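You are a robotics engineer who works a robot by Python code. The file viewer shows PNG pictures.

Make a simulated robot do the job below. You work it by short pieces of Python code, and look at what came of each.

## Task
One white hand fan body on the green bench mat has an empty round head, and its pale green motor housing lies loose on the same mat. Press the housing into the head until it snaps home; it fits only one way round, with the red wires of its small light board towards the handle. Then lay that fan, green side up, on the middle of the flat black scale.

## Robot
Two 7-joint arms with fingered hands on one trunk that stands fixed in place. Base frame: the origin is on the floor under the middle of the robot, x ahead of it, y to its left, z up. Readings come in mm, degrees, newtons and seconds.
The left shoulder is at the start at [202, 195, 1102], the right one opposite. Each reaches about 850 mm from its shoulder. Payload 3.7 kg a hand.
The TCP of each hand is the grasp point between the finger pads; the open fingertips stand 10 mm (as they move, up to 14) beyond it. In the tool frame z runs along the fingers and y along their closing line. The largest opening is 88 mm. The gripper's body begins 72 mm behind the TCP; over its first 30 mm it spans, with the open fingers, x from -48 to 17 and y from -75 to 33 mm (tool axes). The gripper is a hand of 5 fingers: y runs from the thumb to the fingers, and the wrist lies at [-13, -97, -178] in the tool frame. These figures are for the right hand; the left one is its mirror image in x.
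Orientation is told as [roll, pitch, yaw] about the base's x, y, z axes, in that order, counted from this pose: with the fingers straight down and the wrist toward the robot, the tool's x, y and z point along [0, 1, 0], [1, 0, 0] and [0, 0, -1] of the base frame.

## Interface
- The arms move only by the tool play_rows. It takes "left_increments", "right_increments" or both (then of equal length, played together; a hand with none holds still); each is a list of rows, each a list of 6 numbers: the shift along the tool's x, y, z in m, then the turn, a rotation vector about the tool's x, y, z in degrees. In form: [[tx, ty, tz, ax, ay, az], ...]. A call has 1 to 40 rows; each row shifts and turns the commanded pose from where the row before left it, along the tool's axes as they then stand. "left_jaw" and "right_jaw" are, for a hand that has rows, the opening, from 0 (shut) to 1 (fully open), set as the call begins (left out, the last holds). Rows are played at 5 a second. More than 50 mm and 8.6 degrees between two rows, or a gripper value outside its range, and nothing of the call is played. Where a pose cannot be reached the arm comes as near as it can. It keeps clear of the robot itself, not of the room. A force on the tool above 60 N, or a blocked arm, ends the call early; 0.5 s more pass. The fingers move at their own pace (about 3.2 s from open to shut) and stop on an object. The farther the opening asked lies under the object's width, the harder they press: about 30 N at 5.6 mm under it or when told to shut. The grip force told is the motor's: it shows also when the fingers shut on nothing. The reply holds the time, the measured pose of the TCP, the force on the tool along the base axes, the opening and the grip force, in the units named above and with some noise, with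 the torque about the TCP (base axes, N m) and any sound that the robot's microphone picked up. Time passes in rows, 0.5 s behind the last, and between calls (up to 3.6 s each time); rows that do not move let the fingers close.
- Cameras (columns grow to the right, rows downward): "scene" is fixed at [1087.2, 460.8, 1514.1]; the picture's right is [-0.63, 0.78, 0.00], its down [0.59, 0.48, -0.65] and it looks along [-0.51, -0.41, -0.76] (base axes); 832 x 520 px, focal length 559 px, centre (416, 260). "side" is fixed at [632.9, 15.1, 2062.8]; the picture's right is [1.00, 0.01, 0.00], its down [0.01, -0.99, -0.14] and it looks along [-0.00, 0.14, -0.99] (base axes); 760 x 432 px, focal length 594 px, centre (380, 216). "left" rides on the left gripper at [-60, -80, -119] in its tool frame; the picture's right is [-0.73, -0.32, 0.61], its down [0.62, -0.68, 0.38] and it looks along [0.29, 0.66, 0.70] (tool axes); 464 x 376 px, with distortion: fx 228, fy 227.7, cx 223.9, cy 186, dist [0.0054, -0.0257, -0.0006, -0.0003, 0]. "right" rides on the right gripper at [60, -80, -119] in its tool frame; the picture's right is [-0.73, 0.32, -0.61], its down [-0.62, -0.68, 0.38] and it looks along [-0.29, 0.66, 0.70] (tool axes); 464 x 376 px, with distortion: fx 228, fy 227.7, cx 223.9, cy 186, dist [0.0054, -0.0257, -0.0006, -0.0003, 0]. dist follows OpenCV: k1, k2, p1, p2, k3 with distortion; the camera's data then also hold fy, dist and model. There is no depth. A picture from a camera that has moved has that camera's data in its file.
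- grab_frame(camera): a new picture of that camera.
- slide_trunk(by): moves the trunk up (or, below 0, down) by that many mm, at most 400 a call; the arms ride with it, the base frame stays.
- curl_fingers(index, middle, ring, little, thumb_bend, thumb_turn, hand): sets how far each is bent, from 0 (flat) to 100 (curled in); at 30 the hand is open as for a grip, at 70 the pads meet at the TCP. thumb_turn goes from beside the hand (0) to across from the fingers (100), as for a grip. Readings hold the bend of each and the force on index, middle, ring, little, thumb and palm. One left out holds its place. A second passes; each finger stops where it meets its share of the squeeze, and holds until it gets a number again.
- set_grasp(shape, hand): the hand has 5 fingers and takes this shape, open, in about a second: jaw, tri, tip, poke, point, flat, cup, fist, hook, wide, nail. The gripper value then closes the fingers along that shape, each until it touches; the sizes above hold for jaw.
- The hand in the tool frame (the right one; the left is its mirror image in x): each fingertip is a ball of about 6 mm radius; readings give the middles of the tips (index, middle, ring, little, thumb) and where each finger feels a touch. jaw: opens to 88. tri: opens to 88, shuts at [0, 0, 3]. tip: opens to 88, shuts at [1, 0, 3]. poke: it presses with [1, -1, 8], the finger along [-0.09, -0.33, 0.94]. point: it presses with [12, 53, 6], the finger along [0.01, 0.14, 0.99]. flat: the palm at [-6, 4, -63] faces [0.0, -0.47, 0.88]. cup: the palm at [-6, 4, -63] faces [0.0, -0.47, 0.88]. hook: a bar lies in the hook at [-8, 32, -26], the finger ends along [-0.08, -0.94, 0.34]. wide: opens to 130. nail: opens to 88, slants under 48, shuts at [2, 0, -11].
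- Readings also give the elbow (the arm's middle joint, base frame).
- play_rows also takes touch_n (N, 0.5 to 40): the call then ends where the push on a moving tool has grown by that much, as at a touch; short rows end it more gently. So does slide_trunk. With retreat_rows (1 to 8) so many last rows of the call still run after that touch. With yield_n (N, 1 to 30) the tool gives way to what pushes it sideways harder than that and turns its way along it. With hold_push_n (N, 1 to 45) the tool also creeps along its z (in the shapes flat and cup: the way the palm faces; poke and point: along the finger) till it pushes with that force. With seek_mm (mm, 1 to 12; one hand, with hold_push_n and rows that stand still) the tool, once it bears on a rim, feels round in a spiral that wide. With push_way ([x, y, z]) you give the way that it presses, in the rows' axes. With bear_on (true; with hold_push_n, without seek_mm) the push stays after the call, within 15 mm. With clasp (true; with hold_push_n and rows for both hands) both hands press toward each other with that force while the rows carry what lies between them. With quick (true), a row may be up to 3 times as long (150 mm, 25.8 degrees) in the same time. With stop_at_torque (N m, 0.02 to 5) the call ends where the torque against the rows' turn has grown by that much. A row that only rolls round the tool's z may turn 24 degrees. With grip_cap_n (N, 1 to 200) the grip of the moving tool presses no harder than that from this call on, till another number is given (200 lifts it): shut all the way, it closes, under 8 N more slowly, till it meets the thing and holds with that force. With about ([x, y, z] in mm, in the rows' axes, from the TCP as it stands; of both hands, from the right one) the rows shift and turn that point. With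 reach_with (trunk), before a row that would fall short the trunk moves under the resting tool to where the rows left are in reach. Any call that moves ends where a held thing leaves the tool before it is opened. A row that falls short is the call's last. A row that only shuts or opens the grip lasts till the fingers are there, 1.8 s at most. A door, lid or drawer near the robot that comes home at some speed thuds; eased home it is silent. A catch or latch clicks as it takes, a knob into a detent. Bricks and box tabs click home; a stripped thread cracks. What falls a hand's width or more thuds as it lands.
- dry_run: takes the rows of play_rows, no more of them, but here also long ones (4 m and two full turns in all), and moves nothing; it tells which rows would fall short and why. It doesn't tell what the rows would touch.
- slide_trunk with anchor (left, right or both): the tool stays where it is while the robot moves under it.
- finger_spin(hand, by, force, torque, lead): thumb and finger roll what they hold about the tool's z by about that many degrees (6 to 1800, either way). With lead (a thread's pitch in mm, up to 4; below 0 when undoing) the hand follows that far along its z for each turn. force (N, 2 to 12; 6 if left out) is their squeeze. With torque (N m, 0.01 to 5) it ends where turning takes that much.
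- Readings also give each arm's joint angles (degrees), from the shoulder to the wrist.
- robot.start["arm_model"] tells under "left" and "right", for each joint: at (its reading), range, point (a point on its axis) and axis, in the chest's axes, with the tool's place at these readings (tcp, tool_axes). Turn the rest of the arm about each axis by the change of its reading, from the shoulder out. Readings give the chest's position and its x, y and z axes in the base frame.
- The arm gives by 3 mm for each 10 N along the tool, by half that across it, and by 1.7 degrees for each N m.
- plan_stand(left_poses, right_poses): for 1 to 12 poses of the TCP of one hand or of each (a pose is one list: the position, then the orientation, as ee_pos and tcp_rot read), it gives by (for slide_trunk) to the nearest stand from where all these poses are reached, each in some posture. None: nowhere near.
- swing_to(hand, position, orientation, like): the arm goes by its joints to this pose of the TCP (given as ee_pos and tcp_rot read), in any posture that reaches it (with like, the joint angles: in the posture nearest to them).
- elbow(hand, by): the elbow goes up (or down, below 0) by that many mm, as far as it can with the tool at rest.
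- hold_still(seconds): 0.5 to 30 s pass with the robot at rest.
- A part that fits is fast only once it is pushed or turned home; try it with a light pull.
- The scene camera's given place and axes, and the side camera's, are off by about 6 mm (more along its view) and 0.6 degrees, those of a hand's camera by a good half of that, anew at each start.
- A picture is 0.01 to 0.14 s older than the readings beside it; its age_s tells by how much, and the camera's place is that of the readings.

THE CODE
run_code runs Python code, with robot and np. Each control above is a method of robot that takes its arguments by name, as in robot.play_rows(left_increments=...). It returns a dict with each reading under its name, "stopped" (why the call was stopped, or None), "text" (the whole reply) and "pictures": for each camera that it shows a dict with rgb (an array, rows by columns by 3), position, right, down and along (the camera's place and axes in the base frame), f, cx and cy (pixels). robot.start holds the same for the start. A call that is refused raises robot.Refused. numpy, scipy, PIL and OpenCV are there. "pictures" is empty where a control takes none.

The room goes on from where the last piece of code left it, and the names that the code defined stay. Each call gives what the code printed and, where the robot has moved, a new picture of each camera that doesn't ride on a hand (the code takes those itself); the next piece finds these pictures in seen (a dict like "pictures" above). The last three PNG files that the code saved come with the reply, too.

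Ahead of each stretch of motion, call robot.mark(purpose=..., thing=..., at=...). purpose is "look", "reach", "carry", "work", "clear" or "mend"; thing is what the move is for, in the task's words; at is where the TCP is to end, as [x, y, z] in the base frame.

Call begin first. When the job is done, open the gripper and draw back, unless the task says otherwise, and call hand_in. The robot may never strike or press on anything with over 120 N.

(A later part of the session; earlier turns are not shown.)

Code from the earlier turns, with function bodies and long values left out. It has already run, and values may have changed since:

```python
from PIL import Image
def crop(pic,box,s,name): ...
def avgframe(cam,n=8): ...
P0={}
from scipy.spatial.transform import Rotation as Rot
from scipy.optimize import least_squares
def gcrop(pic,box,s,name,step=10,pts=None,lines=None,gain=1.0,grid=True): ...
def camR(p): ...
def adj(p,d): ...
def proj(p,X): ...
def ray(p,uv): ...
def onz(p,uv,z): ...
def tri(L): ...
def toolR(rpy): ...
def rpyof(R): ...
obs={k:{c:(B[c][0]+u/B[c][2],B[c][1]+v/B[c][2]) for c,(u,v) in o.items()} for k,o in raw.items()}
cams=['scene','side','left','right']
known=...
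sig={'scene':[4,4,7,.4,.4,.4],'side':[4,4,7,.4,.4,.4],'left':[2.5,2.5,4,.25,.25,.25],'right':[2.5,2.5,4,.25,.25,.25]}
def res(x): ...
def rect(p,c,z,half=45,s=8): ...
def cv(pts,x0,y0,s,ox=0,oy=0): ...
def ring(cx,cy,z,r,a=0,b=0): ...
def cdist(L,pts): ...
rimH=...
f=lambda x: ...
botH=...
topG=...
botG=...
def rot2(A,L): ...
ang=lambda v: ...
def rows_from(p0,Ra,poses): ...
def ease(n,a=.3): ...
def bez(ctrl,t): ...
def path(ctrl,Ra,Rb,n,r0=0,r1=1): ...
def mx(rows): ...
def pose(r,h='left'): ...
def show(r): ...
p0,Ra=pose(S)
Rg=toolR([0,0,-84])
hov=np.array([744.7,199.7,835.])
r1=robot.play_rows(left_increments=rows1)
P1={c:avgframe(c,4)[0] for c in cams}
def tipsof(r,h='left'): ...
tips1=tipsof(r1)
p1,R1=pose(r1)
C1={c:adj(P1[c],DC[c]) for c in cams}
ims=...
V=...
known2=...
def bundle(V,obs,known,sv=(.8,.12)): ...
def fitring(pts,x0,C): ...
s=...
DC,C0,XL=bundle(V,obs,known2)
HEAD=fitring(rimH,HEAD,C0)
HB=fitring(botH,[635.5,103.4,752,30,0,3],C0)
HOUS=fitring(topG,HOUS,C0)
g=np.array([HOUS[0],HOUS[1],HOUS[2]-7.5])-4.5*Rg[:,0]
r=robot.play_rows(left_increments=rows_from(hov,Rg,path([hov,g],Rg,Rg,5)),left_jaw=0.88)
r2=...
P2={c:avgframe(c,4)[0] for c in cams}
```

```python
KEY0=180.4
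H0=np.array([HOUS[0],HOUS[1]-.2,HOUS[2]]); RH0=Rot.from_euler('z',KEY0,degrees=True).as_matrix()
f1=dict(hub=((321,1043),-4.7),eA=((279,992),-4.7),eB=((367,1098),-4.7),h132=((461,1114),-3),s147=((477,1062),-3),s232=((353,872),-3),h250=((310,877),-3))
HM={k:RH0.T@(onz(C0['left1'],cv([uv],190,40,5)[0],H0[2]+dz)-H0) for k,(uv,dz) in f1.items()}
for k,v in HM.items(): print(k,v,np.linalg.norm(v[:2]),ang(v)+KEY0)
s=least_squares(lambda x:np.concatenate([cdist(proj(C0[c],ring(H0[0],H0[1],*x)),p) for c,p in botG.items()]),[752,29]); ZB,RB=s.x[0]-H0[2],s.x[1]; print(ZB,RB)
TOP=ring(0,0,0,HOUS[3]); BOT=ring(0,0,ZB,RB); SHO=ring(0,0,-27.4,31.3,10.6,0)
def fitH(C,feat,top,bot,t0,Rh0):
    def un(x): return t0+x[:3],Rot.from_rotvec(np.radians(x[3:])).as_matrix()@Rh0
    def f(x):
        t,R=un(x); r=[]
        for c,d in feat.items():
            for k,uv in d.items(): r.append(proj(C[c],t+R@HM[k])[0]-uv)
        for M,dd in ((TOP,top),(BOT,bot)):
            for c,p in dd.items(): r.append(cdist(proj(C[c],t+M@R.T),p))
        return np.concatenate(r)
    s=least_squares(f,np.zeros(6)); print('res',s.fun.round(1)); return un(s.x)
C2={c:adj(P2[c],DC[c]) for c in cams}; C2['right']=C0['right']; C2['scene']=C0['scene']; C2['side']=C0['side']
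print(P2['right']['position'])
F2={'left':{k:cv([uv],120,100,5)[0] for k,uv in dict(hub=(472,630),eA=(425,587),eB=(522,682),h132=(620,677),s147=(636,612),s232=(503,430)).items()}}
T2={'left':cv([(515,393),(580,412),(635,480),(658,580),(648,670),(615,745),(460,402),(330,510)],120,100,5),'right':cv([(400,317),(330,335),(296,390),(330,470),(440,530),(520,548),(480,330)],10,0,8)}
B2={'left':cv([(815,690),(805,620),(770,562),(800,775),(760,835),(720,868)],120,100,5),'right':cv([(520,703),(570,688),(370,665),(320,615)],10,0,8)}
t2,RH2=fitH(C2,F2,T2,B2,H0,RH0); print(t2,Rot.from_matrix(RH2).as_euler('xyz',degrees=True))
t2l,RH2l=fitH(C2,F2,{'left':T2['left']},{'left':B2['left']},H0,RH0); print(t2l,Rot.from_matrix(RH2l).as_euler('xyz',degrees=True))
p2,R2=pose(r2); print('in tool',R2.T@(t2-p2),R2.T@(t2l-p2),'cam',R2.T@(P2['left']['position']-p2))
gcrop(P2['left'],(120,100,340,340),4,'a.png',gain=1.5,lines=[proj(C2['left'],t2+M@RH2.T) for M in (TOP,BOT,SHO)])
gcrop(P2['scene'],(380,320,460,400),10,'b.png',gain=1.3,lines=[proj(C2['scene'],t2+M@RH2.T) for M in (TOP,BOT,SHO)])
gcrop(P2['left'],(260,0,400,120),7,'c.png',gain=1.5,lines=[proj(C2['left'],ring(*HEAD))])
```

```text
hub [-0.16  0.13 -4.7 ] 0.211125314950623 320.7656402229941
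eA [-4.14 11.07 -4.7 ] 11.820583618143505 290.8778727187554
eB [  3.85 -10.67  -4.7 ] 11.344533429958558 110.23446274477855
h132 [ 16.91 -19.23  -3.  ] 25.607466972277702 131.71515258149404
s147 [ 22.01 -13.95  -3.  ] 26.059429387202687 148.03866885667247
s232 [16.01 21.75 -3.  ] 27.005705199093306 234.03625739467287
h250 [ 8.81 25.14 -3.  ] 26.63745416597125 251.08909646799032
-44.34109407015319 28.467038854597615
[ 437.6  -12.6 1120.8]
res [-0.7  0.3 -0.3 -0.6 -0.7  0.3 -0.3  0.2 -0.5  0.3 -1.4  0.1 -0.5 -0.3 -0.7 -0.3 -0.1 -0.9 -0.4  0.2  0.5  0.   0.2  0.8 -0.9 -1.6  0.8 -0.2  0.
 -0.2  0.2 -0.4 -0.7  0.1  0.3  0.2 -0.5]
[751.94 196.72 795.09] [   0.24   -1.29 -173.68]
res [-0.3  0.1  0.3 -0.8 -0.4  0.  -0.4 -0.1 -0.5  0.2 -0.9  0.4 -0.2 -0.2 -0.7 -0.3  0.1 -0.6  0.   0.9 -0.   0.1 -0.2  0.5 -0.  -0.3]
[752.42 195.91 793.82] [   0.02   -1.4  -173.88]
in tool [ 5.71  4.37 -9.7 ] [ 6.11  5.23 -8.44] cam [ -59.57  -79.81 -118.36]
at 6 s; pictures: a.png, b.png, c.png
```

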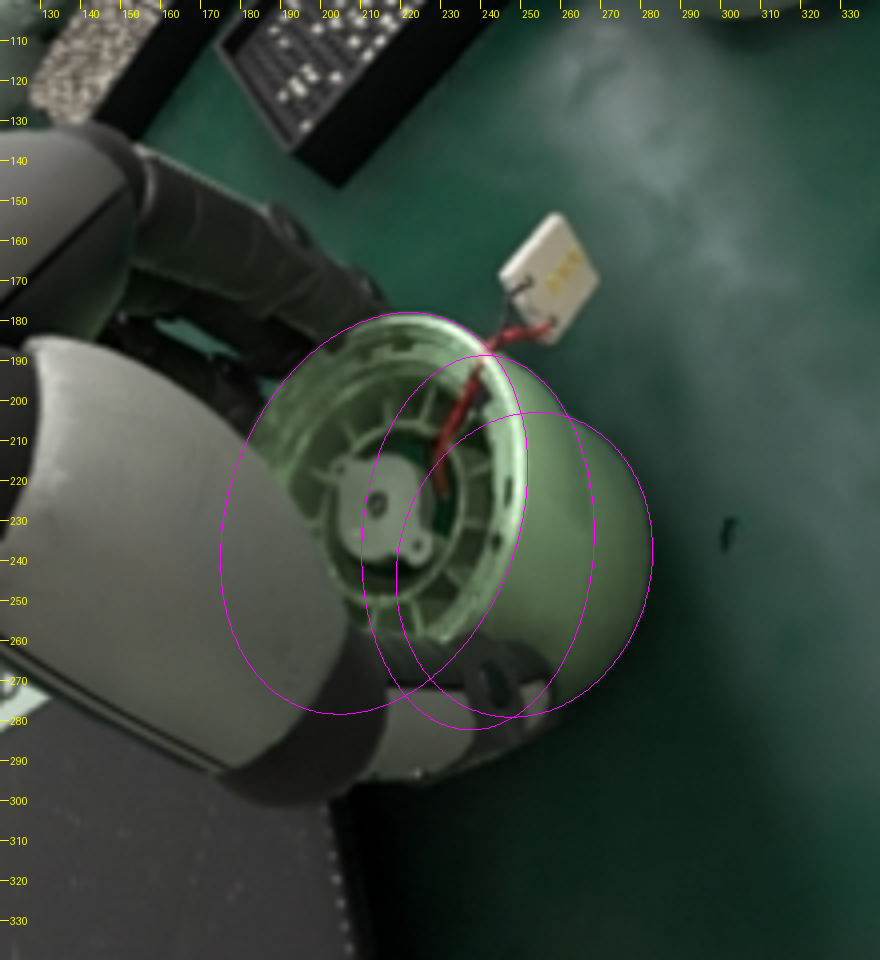

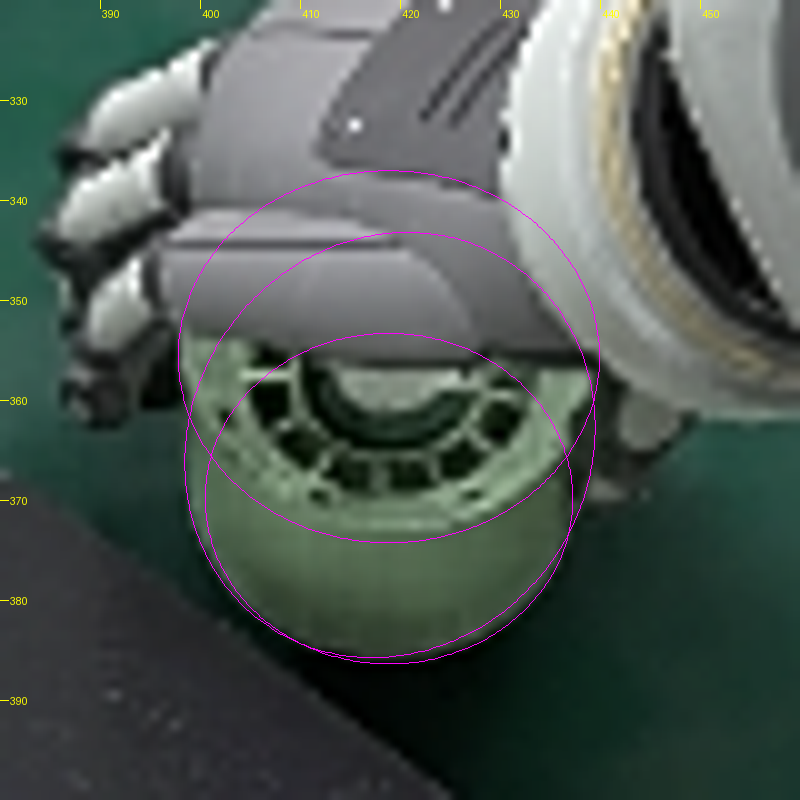

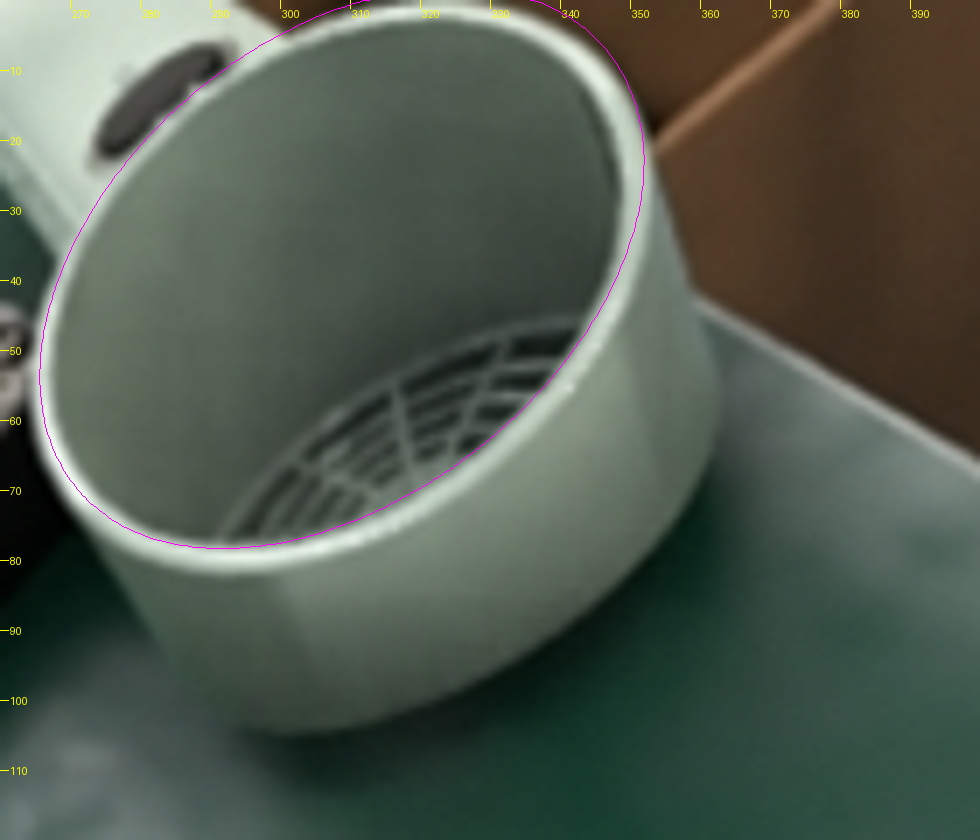

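```python
def Rzy(yaw,tilt): return Rot.from_euler('ZY',[yaw,tilt],degrees=True).as_matrix()
tH=R2.T@(t2+[0,0,.5]-p2); RHt=R2.T@Rot.from_euler('xyz',[0,-.7,186.2],degrees=True).as_matrix()
def tool_for(t,R): Q=R@RHt.T; return t-Q@tH,Q
PHI=264.2; Rb=Rzy(PHI,6.3); rimc=HEAD[:3].copy()
q,Q=tool_for(rimc+62*Rb[:,2],Rb); print(q,rpyof(Q))
ps=path([p2,p2+[0,0,85],q+35*Rb[:,2]+[10,10,0],q],R2,Q,16,.1,.93)
for a,A_ in ps:
    b=a+A_@(tH+[0,0,45.5]); print(b.round(0),np.linalg.norm(b[:2]-rimc[:2]).round(0),end=' | ')
rows=rows_from(p2,R2,ps); print(mx(rows)); d=robot.dry_run(left_increments=rows)['text']; print(d)
assert 'every row' in d and mx(rows)[2]<8.6
robot.mark(purpose='carry',thing='pale green motor housing to the empty head',at=list(map(float,q)))
r3=robot.play_rows(left_increments=rows); show(r3)
P3={c:avgframe(c,4)[0] for c in cams}
def camsnow(Pn):
    C={c:C0[c] for c in ('scene','side','right')}; C['left']=adj(Pn['left'],DC['left']); return C
C3=camsnow(P3); p3,R3=pose(r3); print(P3['right']['position'],'cam',R3.T@(P3['left']['position']-p3))
gcrop(P3['left'],(160,120,380,340),5,'a.png',gain=1.3); gcrop(P3['right'],(10,70,130,190),9,'b.png',gain=1.2); gcrop(P3['scene'],(370,215,470,315),10,'c.png',gain=1.2)
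```

```text
[631.21  90.06 838.59] [ 6.9   0.15 -6.18]
[752. 197. 753.] 150.0 | [751. 196. 760.] 149.0 | [749. 194. 772.] 146.0 | [745. 191. 785.] 141.0 | [738. 184. 797.] 131.0 | [729. 176. 807.] 120.0 | [719. 168. 814.] 106.0 | [708. 158. 819.] 91.0 | [697. 148. 823.] 76.0 | [685. 138. 825.] 61.0 | [672. 128. 824.] 45.0 | [660. 118. 823.] 29.0 | [649. 110. 818.] 15.0 | [641. 103. 813.] 5.0 | [637. 100. 807.] 1.0 | [637.  99. 804.] 1.0 | (16, np.float64(16.285595023634574), np.float64(7.519168696936488))
every row is in reach
left fingertips at the last pose, as now bent (base frame): [[669.0, 82.0, 835.0], [670.0, 96.0, 839.0], [668.0, 109.0, 843.0], [670.0, 121.0, 855.0], [603.0, 92.0, 838.0]]
time: 9.9
left_ee_pos: [632.2, 88.9, 841.0]
left_tcp_rot: [7.2, 0.1, -6.0]
left_contact_force: [0.6, -0.4, -0.9]
left_moment: [0.01, -0.01, -0.01]
left_opening: 49.4
left_grip_force: 28.7
left_shape: jaw
left_bend: [40.0, 41.0, 45.0, 46.0, 55.0, 100.0]
left_finger forces: [10.8, 13.7, 3.4, 0.0, 27.9, 0.1]
left_fingertips: [[-4.6, 37.0, 4.7], [8.4, 37.9, 2.8], [22.4, 32.2, -0.6], [36.0, 35.9, -9.5], [-0.2, -29.0, 2.1]]
left_touch: [[-3.3, 34.2, 4.8], [8.8, 35.4, 3.3], [21.1, 30.7, 0.4], -, [0.0, -24.5, 1.7]]
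left_joint angles: [68.7, 27.3, -45.5, 123.0, 18.0, -103.8, 43.7]
left_elbow: [406.1, 329.5, 870.6]
left joints allow a turn about the tool's z of: [230.0, -20.0]
trunk travel left (down, up): [-127.0, 288.0]
chest position: [185.2, -0.7, 1111.7]
chest axes: [[0.8563, 0.0, -0.5165], [0.0, 1.0, 0.0], [0.5165, -0.0001, 0.8563]]
[ 437.6  -12.7 1120.8] cam [ -61.21  -79.83 -118.16]
at 10 s; pictures: scene, side, a.png, b.png, c.png
```

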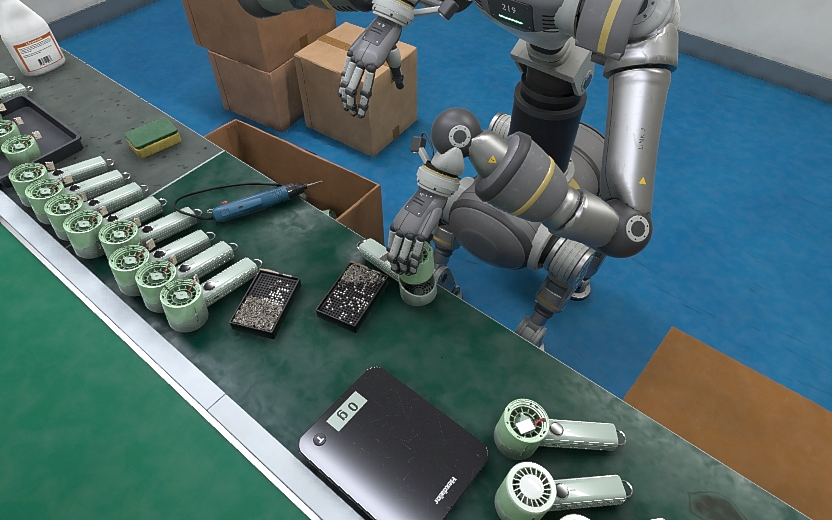

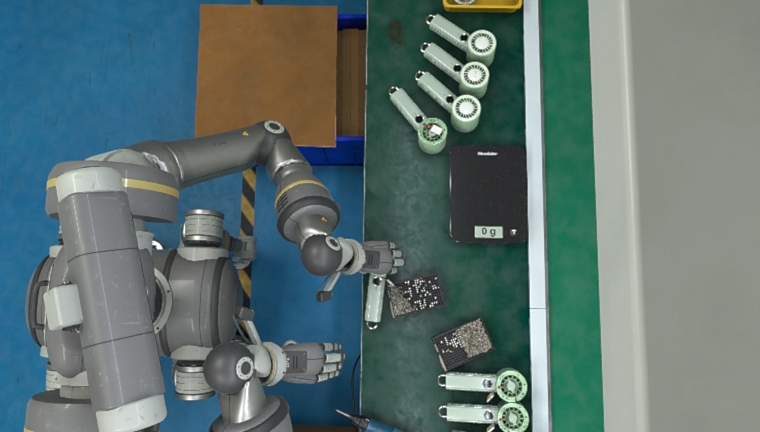

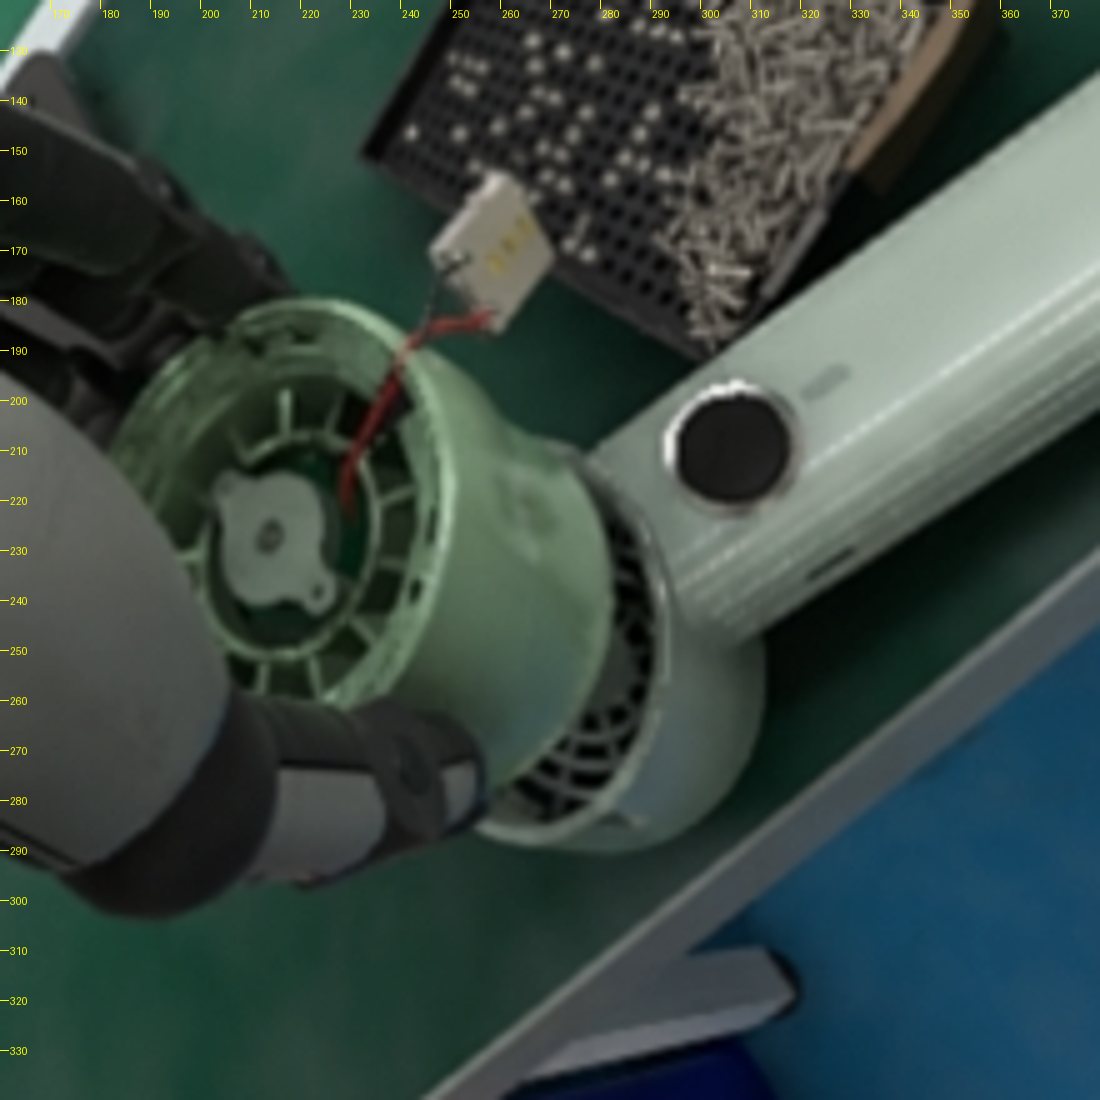

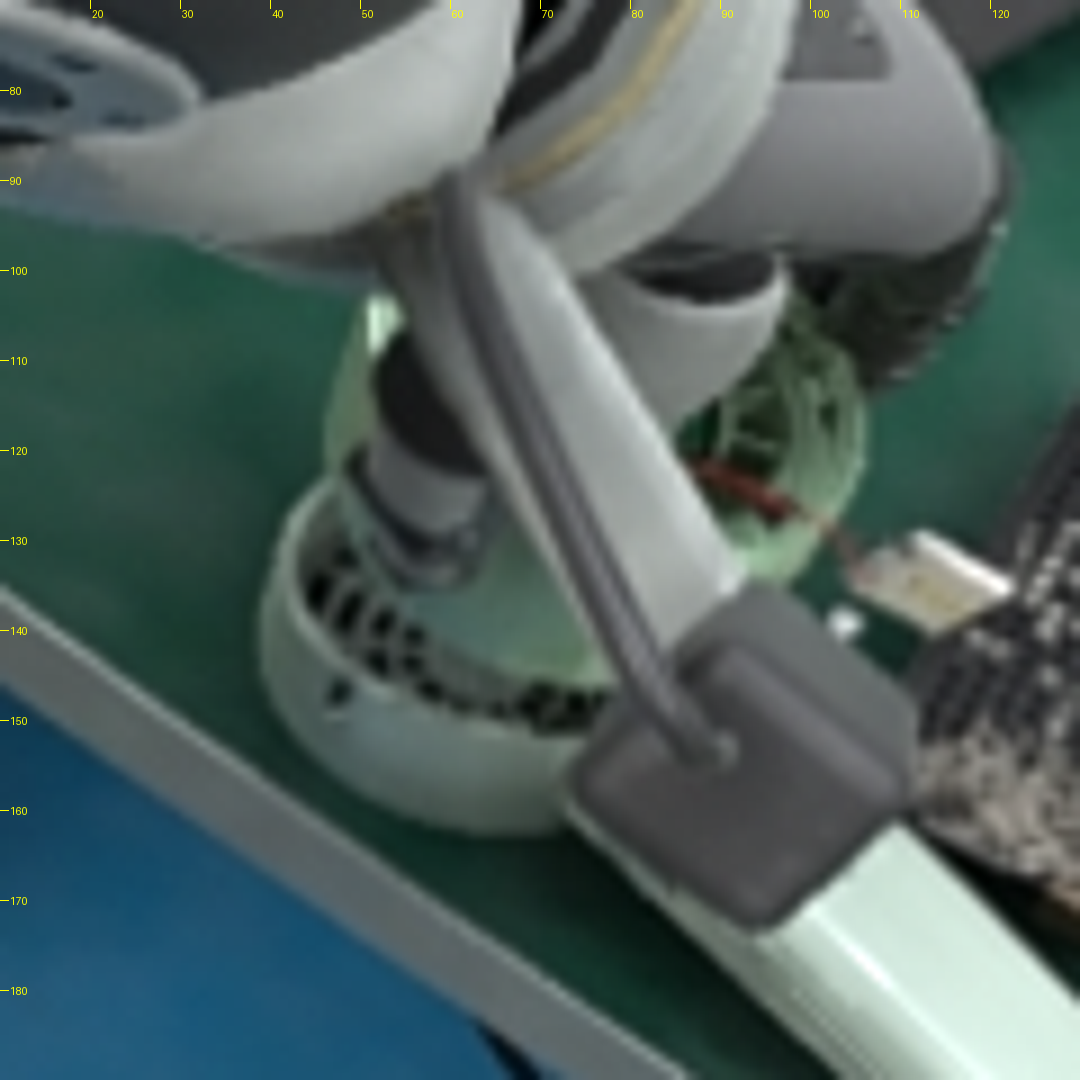

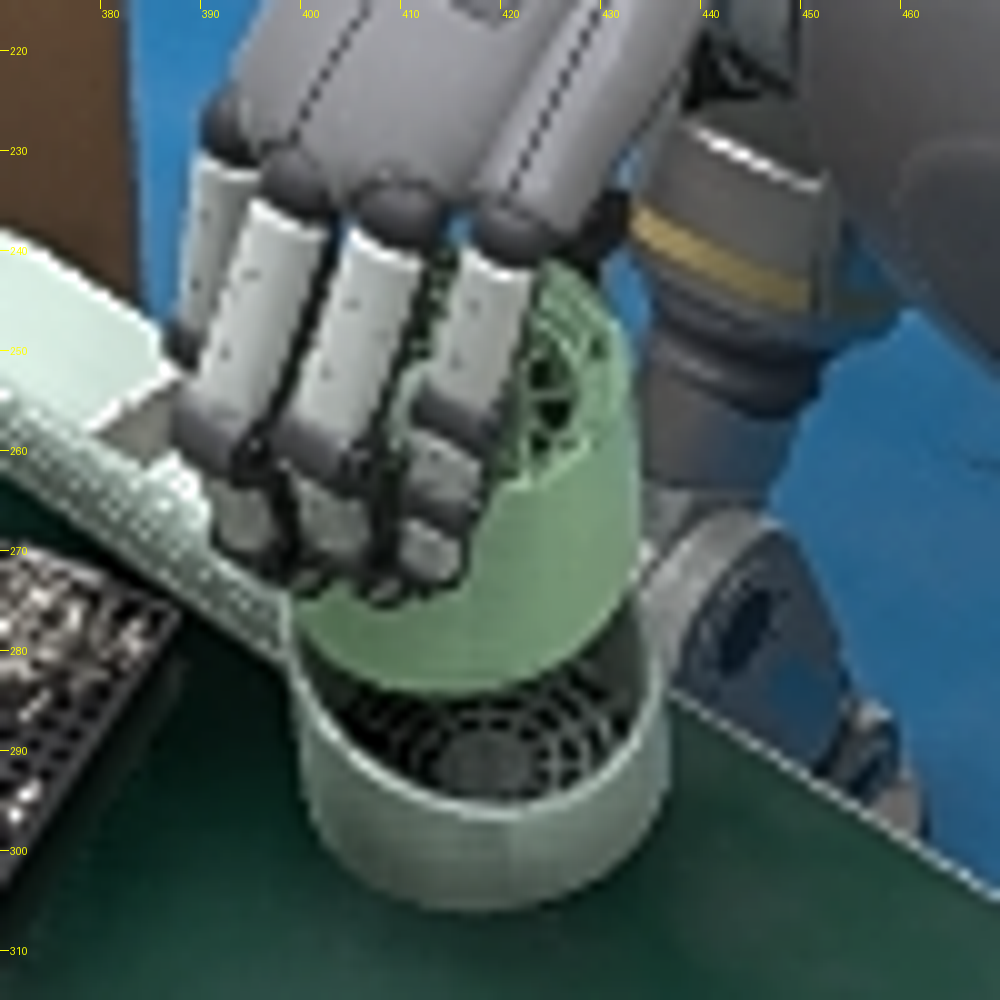

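```python
V['left3']=('left',P3['left']); V['left2']=('left',P2['left'])
obs['btn']['left3']=cv([(732,446)],160,120,5)[0]; obs['scr']['left3']=cv([(411,132)],160,120,5)[0]
obs['scr']['left2']=cv([(382,158)],120,100,5)[0]; obs['trc']['left2']=cv([(426,238)],120,100,5)[0]; obs['btn']['left2']=cv([(160,101)],260,0,7)[0]
obs['mk']=dict(left2=cv([(910,666)],120,100,5)[0],left1=cv([(660,1047)],190,40,5)[0],right=cv([(243,610)],10,0,8)[0])
obs['slot']=dict(left3=cv([(831,566)],160,120,5)[0],right=cv([(441,1030)],20,20,7)[0],left=cv([(1355,343)],280,40,8)[0])
obs['txt']=dict(left3=cv([(826,383)],160,120,5)[0],right=cv([(582,1020)],20,20,7)[0],left=cv([(1377,187)],280,40,8)[0])
DC,C0,XL=bundle(V,obs,known2)
for k in XL: print(k,XL[k],{c:(proj(C0[c],XL[k])[0]-uv).round(1) for c,uv in obs[k].items()})
rimH['left3']=cv([(570,455),(625,505),(660,590),(661,680),(638,760),(598,820),(545,838),(495,830)],160,120,5)
rimH['left2']=cv([(440,10),(540,32),(610,95),(635,190),(610,305),(520,425),(380,525),(230,560),(120,528),(55,450),(45,350),(85,225),(180,120),(300,42)],260,0,7)
botH['left3']=cv([(766,690),(750,755),(705,815),(640,849)],160,120,5)
botH['left2']=cv([(320,735),(440,708),(560,640),(660,545),(240,720)],260,0,7)
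HEAD=fitring(rimH,HEAD,C0); HB=fitring(botH,HB,C0); HOUS=fitring(topG,HOUS,C0)
print(ang(HEAD[4:6]),ang(XL['btn']-XL['gr']),ang(XL['txt']-XL['gr']))
H0=np.array([HOUS[0],HOUS[1]-.2,HOUS[2]])
f2n=dict(hub=(472,630),eA=(425,587),eB=(522,682),h132=(620,677),s147=(636,612),s232=(503,430))
HM={k:RH0.T@(onz(C0['left1'],cv([uv],190,40,5)[0],H0[2]+dz)-H0) for k,(uv,dz) in f1.items()}
s=least_squares(lambda x:np.concatenate([cdist(proj(C0[c],ring(H0[0],H0[1],*x)),p) for c,p in botG.items()]),[752,29]); ZB,RB=s.x[0]-H0[2],s.x[1]; print(ZB,RB)
TOP=ring(0,0,0,HOUS[3]); BOT=ring(0,0,ZB,RB)
C3=dict(C0); C3['left']=C0['left3']
F3={'left':{k:cv([uv],160,120,5)[0] for k,uv in dict(hub=(270,538),eA=(224,493),eB=(317,593),h132=(416,590),s147=(433,524),s232=(306,339)).items()}}
T3={'left':cv([(315,298),(380,320),(432,388),(456,490),(446,580),(412,660),(260,308),(130,412)],160,120,5),'right':cv([(868,430),(852,355),(850,505),(368,305)],10,70,9),'scene':cv([(638,375),(622,320),(580,275)],370,215,10)}
B3={'left':cv([(613,600),(603,530),(570,468),(598,680),(558,742),(510,780)],160,120,5),'right':cv([(560,686),(480,672),(400,628)],10,70,9)}
t3,RH3=fitH(C3,F3,T3,B3,p3+R3@tH,R3@RHt)
rimc=HEAD[:3].copy()
def rel(t,R): 
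    print('top',Rb.T@(t-rimc),'bottom',Rb.T@(t+R[:,2]*ZB-rimc),'rot',np.degrees(Rot.from_matrix(Rb.T@R).as_rotvec()))
rel(t3,RH3); rel(p3+R3@tH,R3@RHt)
ax=rimc-XL['gr']; print('axis',np.degrees(np.arctan2(np.linalg.norm(ax[:2]),ax[2])),ang(ax))
hl=lambda C:[proj(C,t3+M@RH3.T) for M in (TOP,BOT,SHO)]+[proj(C,ring(*HEAD))]
gcrop(P3['left'],(160,120,380,340),5,'a.png',gain=1.3,lines=hl(C3['left'])); gcrop(P3['right'],(10,70,130,190),8,'b.png',gain=1.2,lines=hl(C3['right'])); gcrop(P3['scene'],(370,215,470,315),9,'c.png',gain=1.2,lines=hl(C3['scene']))
```

```text
[[-2.12 -1.81 -8.08 -0.32  0.08 -0.17]
 [ 0.32 -0.15 -1.85  0.12  0.25  0.08]
 [ 0.12  0.36  8.45 -0.2   0.07 -0.19]
 [ 3.91 -2.81  1.05  0.09  0.18  0.05]] [[-0.08 -0.07 -0.09 -0.03  0.01 -0.02]
 [ 0.01 -0.01 -0.02  0.01  0.02  0.01]
 [ 0.32 -0.25  0.04  0.02  0.04  0.01]
 [ 0.08  0.66 -0.26 -0.08  0.    0.01]
 [ 0.76 -0.59  0.4   0.01  0.06 -0.11]
 [-1.1   0.72  0.38 -0.05 -0.07  0.01]
 [ 0.16 -0.74 -0.27  0.08  0.03  0.04]] 33.969021617946495
D1 [845.65 151.57 768.68] {'side': array([ 0.2, -0.3]), 'scene': array([-0.2, -0.2]), 'right': array([-0.1, -0.2]), 'left': array([0.2, 0.1])}
D2 [845.59 176.71 768.64] {'side': array([0.1, 0.4]), 'scene': array([ 0.3, -0.1]), 'right': array([ 0.1, -0. ]), 'left': array([-0.4, -0.2])}
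D3 [907.38 176.43 768.82] {'side': array([-0. ,  0.4]), 'scene': array([-0.1,  0.3]), 'right': array([-0.5,  0.2]), 'left': array([-0.,  0.]), 'left1': array([ 0., -0.])}
D4 [907.24 151.61 768.7 ] {'side': array([-0.1, -0.4]), 'scene': array([-0. , -0.1]), 'right': array([0.5, 0.3]), 'left': array([-0.3,  0.1])}
hub [750.82 200.35 790.79] {'scene': array([-0.1,  0.1]), 'side': array([0.1, 0.1]), 'right': array([ 0. , -0.2]), 'left': array([-0.1,  0.1]), 'left1': array([ 0.1, -0.1])}
btn [631.91  53.01 789.34] {'scene': array([-0.2,  0.2]), 'side': array([0.1, 0. ]), 'right': array([ 0.3, -0.1]), 'left': array([0.2, 0. ]), 'left1': array([-0.2, -0.1]), 'left3': array([-0.1,  0.4]), 'left2': array([ 0.1, -0.1])}
gr [637.09 103.8  756.75] {'scene': array([ 0.4, -0.1]), 'side': array([-0.3, -0. ]), 'right': array([0.4, 0.2]), 'left': array([-0.3, -0.1]), 'left1': array([0., 0.])}
scr [760.21  61.86 765.03] {'scene': array([-0.1, -0. ]), 'side': array([-0. , -0.1]), 'right': array([ 0. , -0.1]), 'left': array([ 0.1, -0.2]), 'left1': array([-0., -0.]), 'left3': array([0., 0.]), 'left2': array([0.1, 0.1])}
btnL [721.14 412.9  789.52] {'scene': array([0. , 0.1]), 'left': array([0.2, 0. ])}
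btnR [ 865.52 -156.04  789.45] {'scene': array([0. , 0.1]), 'right': array([0.1, 0.1])}
trc [763.85  74.43 750.75] {'left1': array([0.1, 0.2]), 'scene': array([-0. , -0.2]), 'left': array([0.1, 0.2]), 'left2': array([-0.2, -0. ])}
mk [712.82 211.32 751.3 ] {'left2': array([-0.1, -0. ]), 'left1': array([0., 0.]), 'right': array([-0.,  0.])}
slot [615.55  56.62 774.55] {'left3': array([-0. , -0.1]), 'right': array([-0.2, -0. ]), 'left': array([0.1, 0.1])}
txt [630.07  37.26 787.38] {'left3': array([ 0. , -0.1]), 'right': array([-0.2, -0.1]), 'left': array([0.1, 0.1])}

 [637.02 100.23 787.07  30.55  -0.73  -7.39] 0.4608827647367322

 [636.54 103.44 754.22  30.31  -1.41   2.25] 0.2560602843281174

 [750.74 200.74 795.48  31.33  -0.21  -0.11] 0.3330575289130404
-95.63534819476979 -95.82440401560567 -96.02147859602024
-44.598543795341925 28.426610402591393
res [-0.4 -0.   0.2 -0.9 -0.2 -0.2 -0.3 -0.  -0.3  0.4 -1.2 -0.2  0.1 -0.3 -1.1 -0.4  0.1 -0.2 -0.1  1.   0.1  0.3  0.6 -0.9  0.4  0.2  0.3 -0.3 -0.2
  0.2 -0.  -0.4 -0.7  0.2  1.1  1.5]
top [-0.72  1.45 63.69] bottom [-0.4   1.38 19.09] rot [-0.08 -0.41 -1.1 ]
top [ 0.24  0.75 65.18] bottom [ 0.01  0.77 20.58] rot [0.03 0.3  0.19]
axis 6.7212503433530095 -91.06652886143677
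at 10 s; pictures: a.png, b.png, c.png
```

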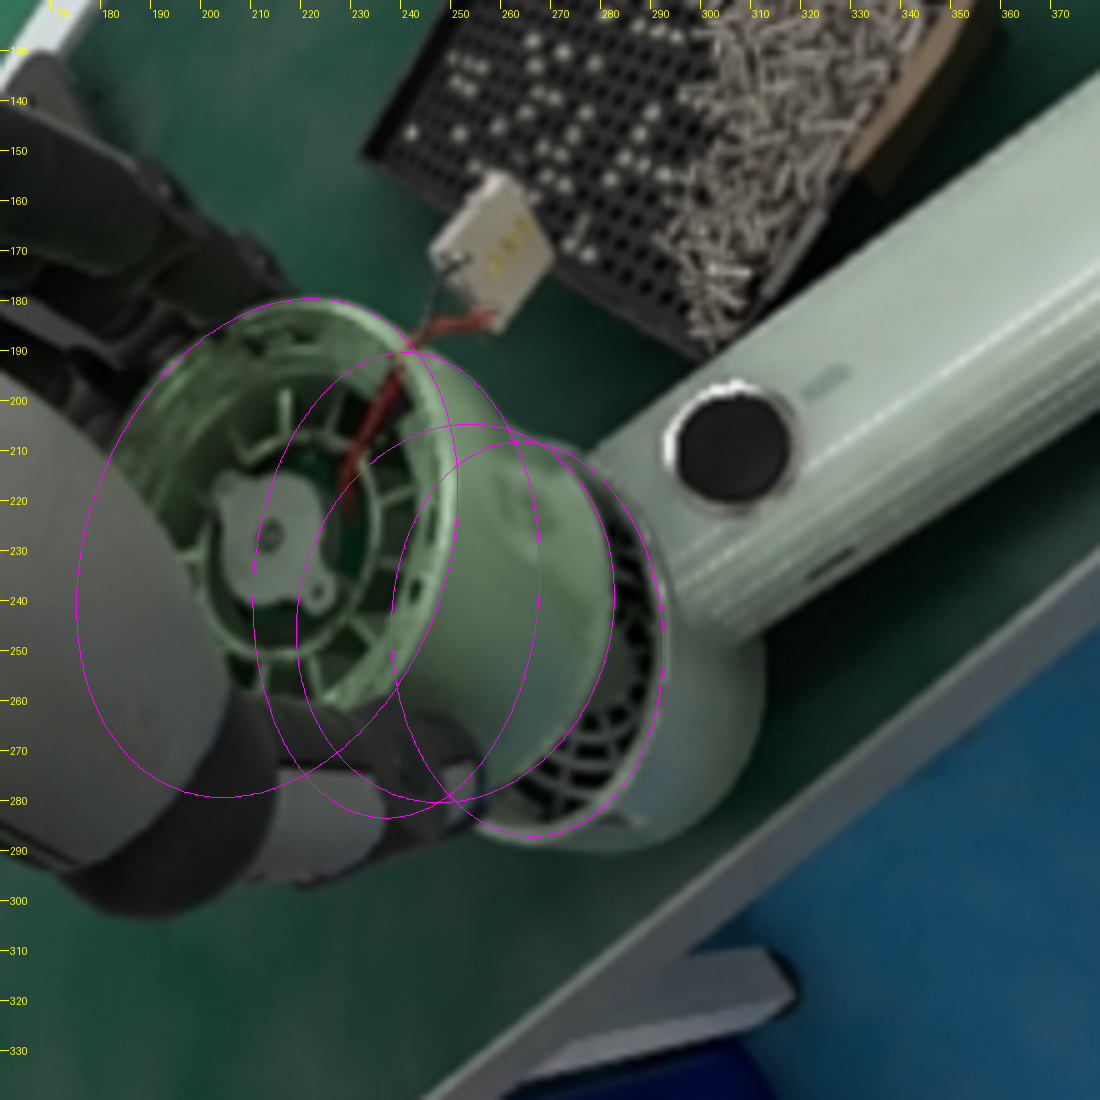

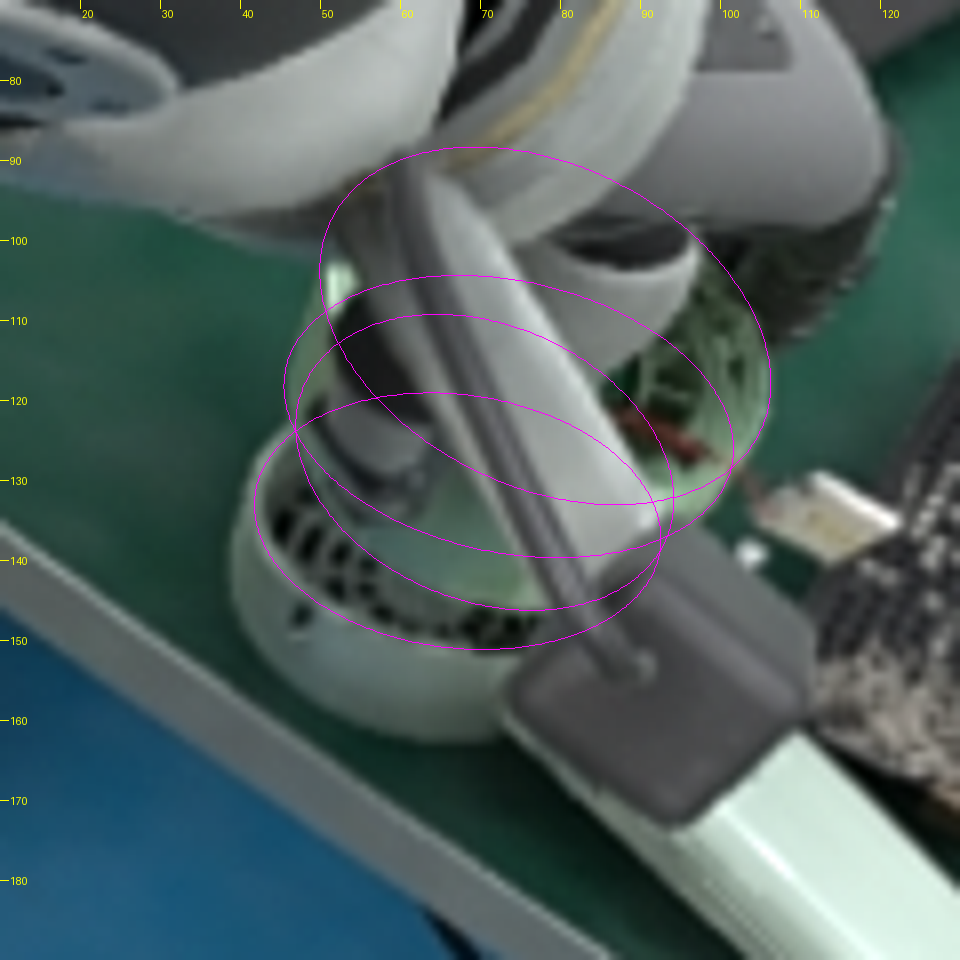

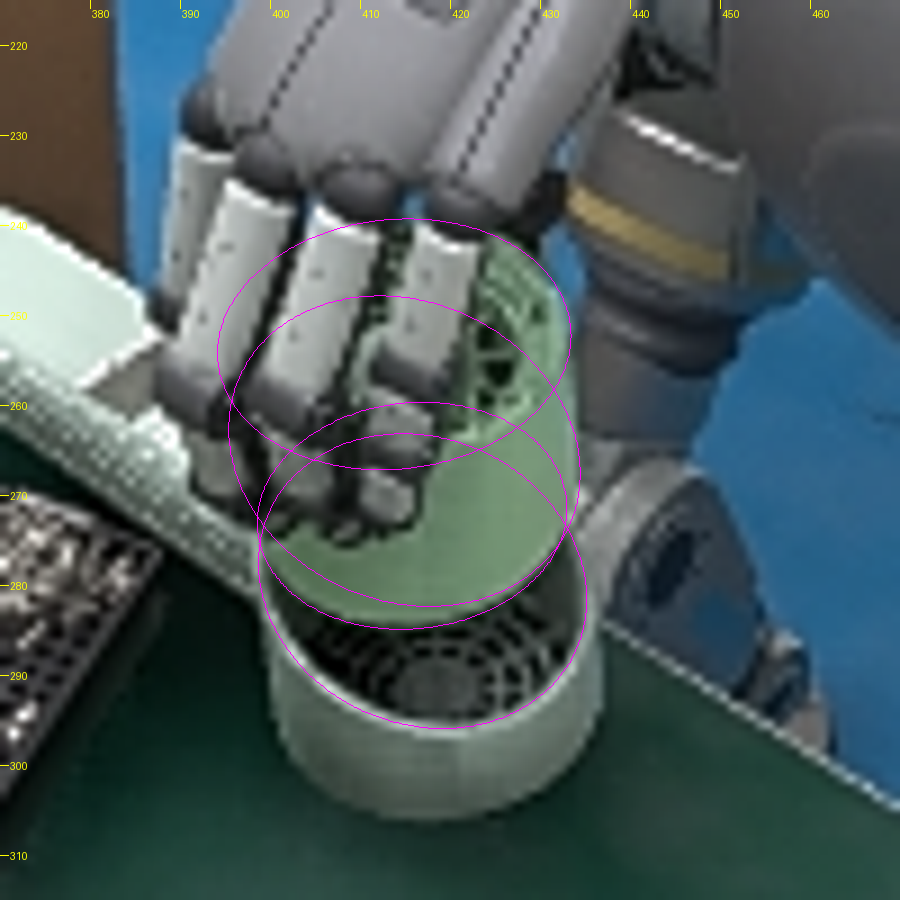

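```python
t3c=t3+Rb@np.array([-.2,-.35,0])
tH=R3.T@(t3c-p3); RHt=R3.T@RH3
ps=[tool_for(rimc+h*Rb[:,2],Rb) for h in (61,57,53,49,45,41,37,34,31.5)]
rows=rows_from(p3,R3,ps); print(np.array(rows)[:2]*[1000,1000,1000,1,1,1])
robot.mark(purpose='work',thing='slide the motor housing into the head',at=list(map(float,ps[-1][0])))
r4=robot.play_rows(left_increments=rows,touch_n=4); show(r4); print(ps[-1][0],rpyof(ps[-1][1]))
def look(r,lines=True):
    Pn={c:avgframe(c,3)[0] for c in cams}; C=camsnow(Pn); p,R=pose(r); t,RH=p+R@tH,R@RHt; rel(t,RH)
    hl=lambda C:([proj(C,t+TOP@RH.T)]+[proj(C,ring(*HEAD))]) if lines else None
    pt=lambda C:proj(C,np.array([XL[k] for k in ('btn','scr','txt')]))
    gcrop(Pn['left'],(160,120,380,340),5,'a.png',gain=1.3,lines=hl(C['left']),pts=pt(C['left'])); gcrop(Pn['right'],(20,90,160,230),7,'b.png',gain=1.2,lines=hl(C['right']),pts=pt(C['right'])); gcrop(Pn['scene'],(345,215,455,325),9,'c.png',gain=1.2,lines=hl(C['scene']),pts=pt(C['scene']))
    return Pn,C
P4,C4=look(r4)
```

```text
[[-0.99 -0.95  2.73 -0.06  0.41 -1.1 ]
 [-0.09 -0.    4.    0.    0.    0.  ]]
time: 12.1
left_ee_pos: [631.9, 92.6, 808.6]
left_tcp_rot: [7.5, -0.2, -5.0]
left_contact_force: [-0.5, -0.1, 0.0]
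left_moment: [0.01, 0.0, 0.03]
left_opening: 49.5
left_grip_force: 29.5
left_shape: jaw
left_bend: [40.0, 41.0, 45.0, 46.0, 55.0, 100.0]
left_finger forces: [11.2, 13.0, 2.9, 0.0, 26.7, 0.0]
left_fingertips: [[-4.1, 37.9, 5.4], [8.4, 37.9, 2.8], [22.4, 32.2, -0.6], [36.0, 35.9, -9.5], [-1.1, -27.5, 3.1]]
left_touch: [[-4.1, 35.3, 4.0], [9.0, 35.6, 3.3], [20.7, 29.9, 0.3], -, [-1.5, -24.5, 2.7]]
left_joint angles: [65.2, 28.2, -47.1, 121.4, 14.3, -99.6, 44.7]
left_elbow: [387.3, 334.1, 862.2]
left joints allow a turn about the tool's z of: [230.0, -20.0]
trunk travel left (down, up): [-127.0, 288.0]
chest position: [185.1, -0.6, 1111.7]
chest axes: [[0.8563, 0.0, -0.5164], [0.0, 1.0, 0.0], [0.5164, 0.0, 0.8563]]
[631.51  91.58 808.85] [ 7.61 -0.1  -4.91]
top [-1.03  0.28 31.13] bottom [ -0.94   0.36 -13.47] rot [ 0.11 -0.11 -0.08]
at 12 s; pictures: scene, side, a.png, b.png, c.png
```

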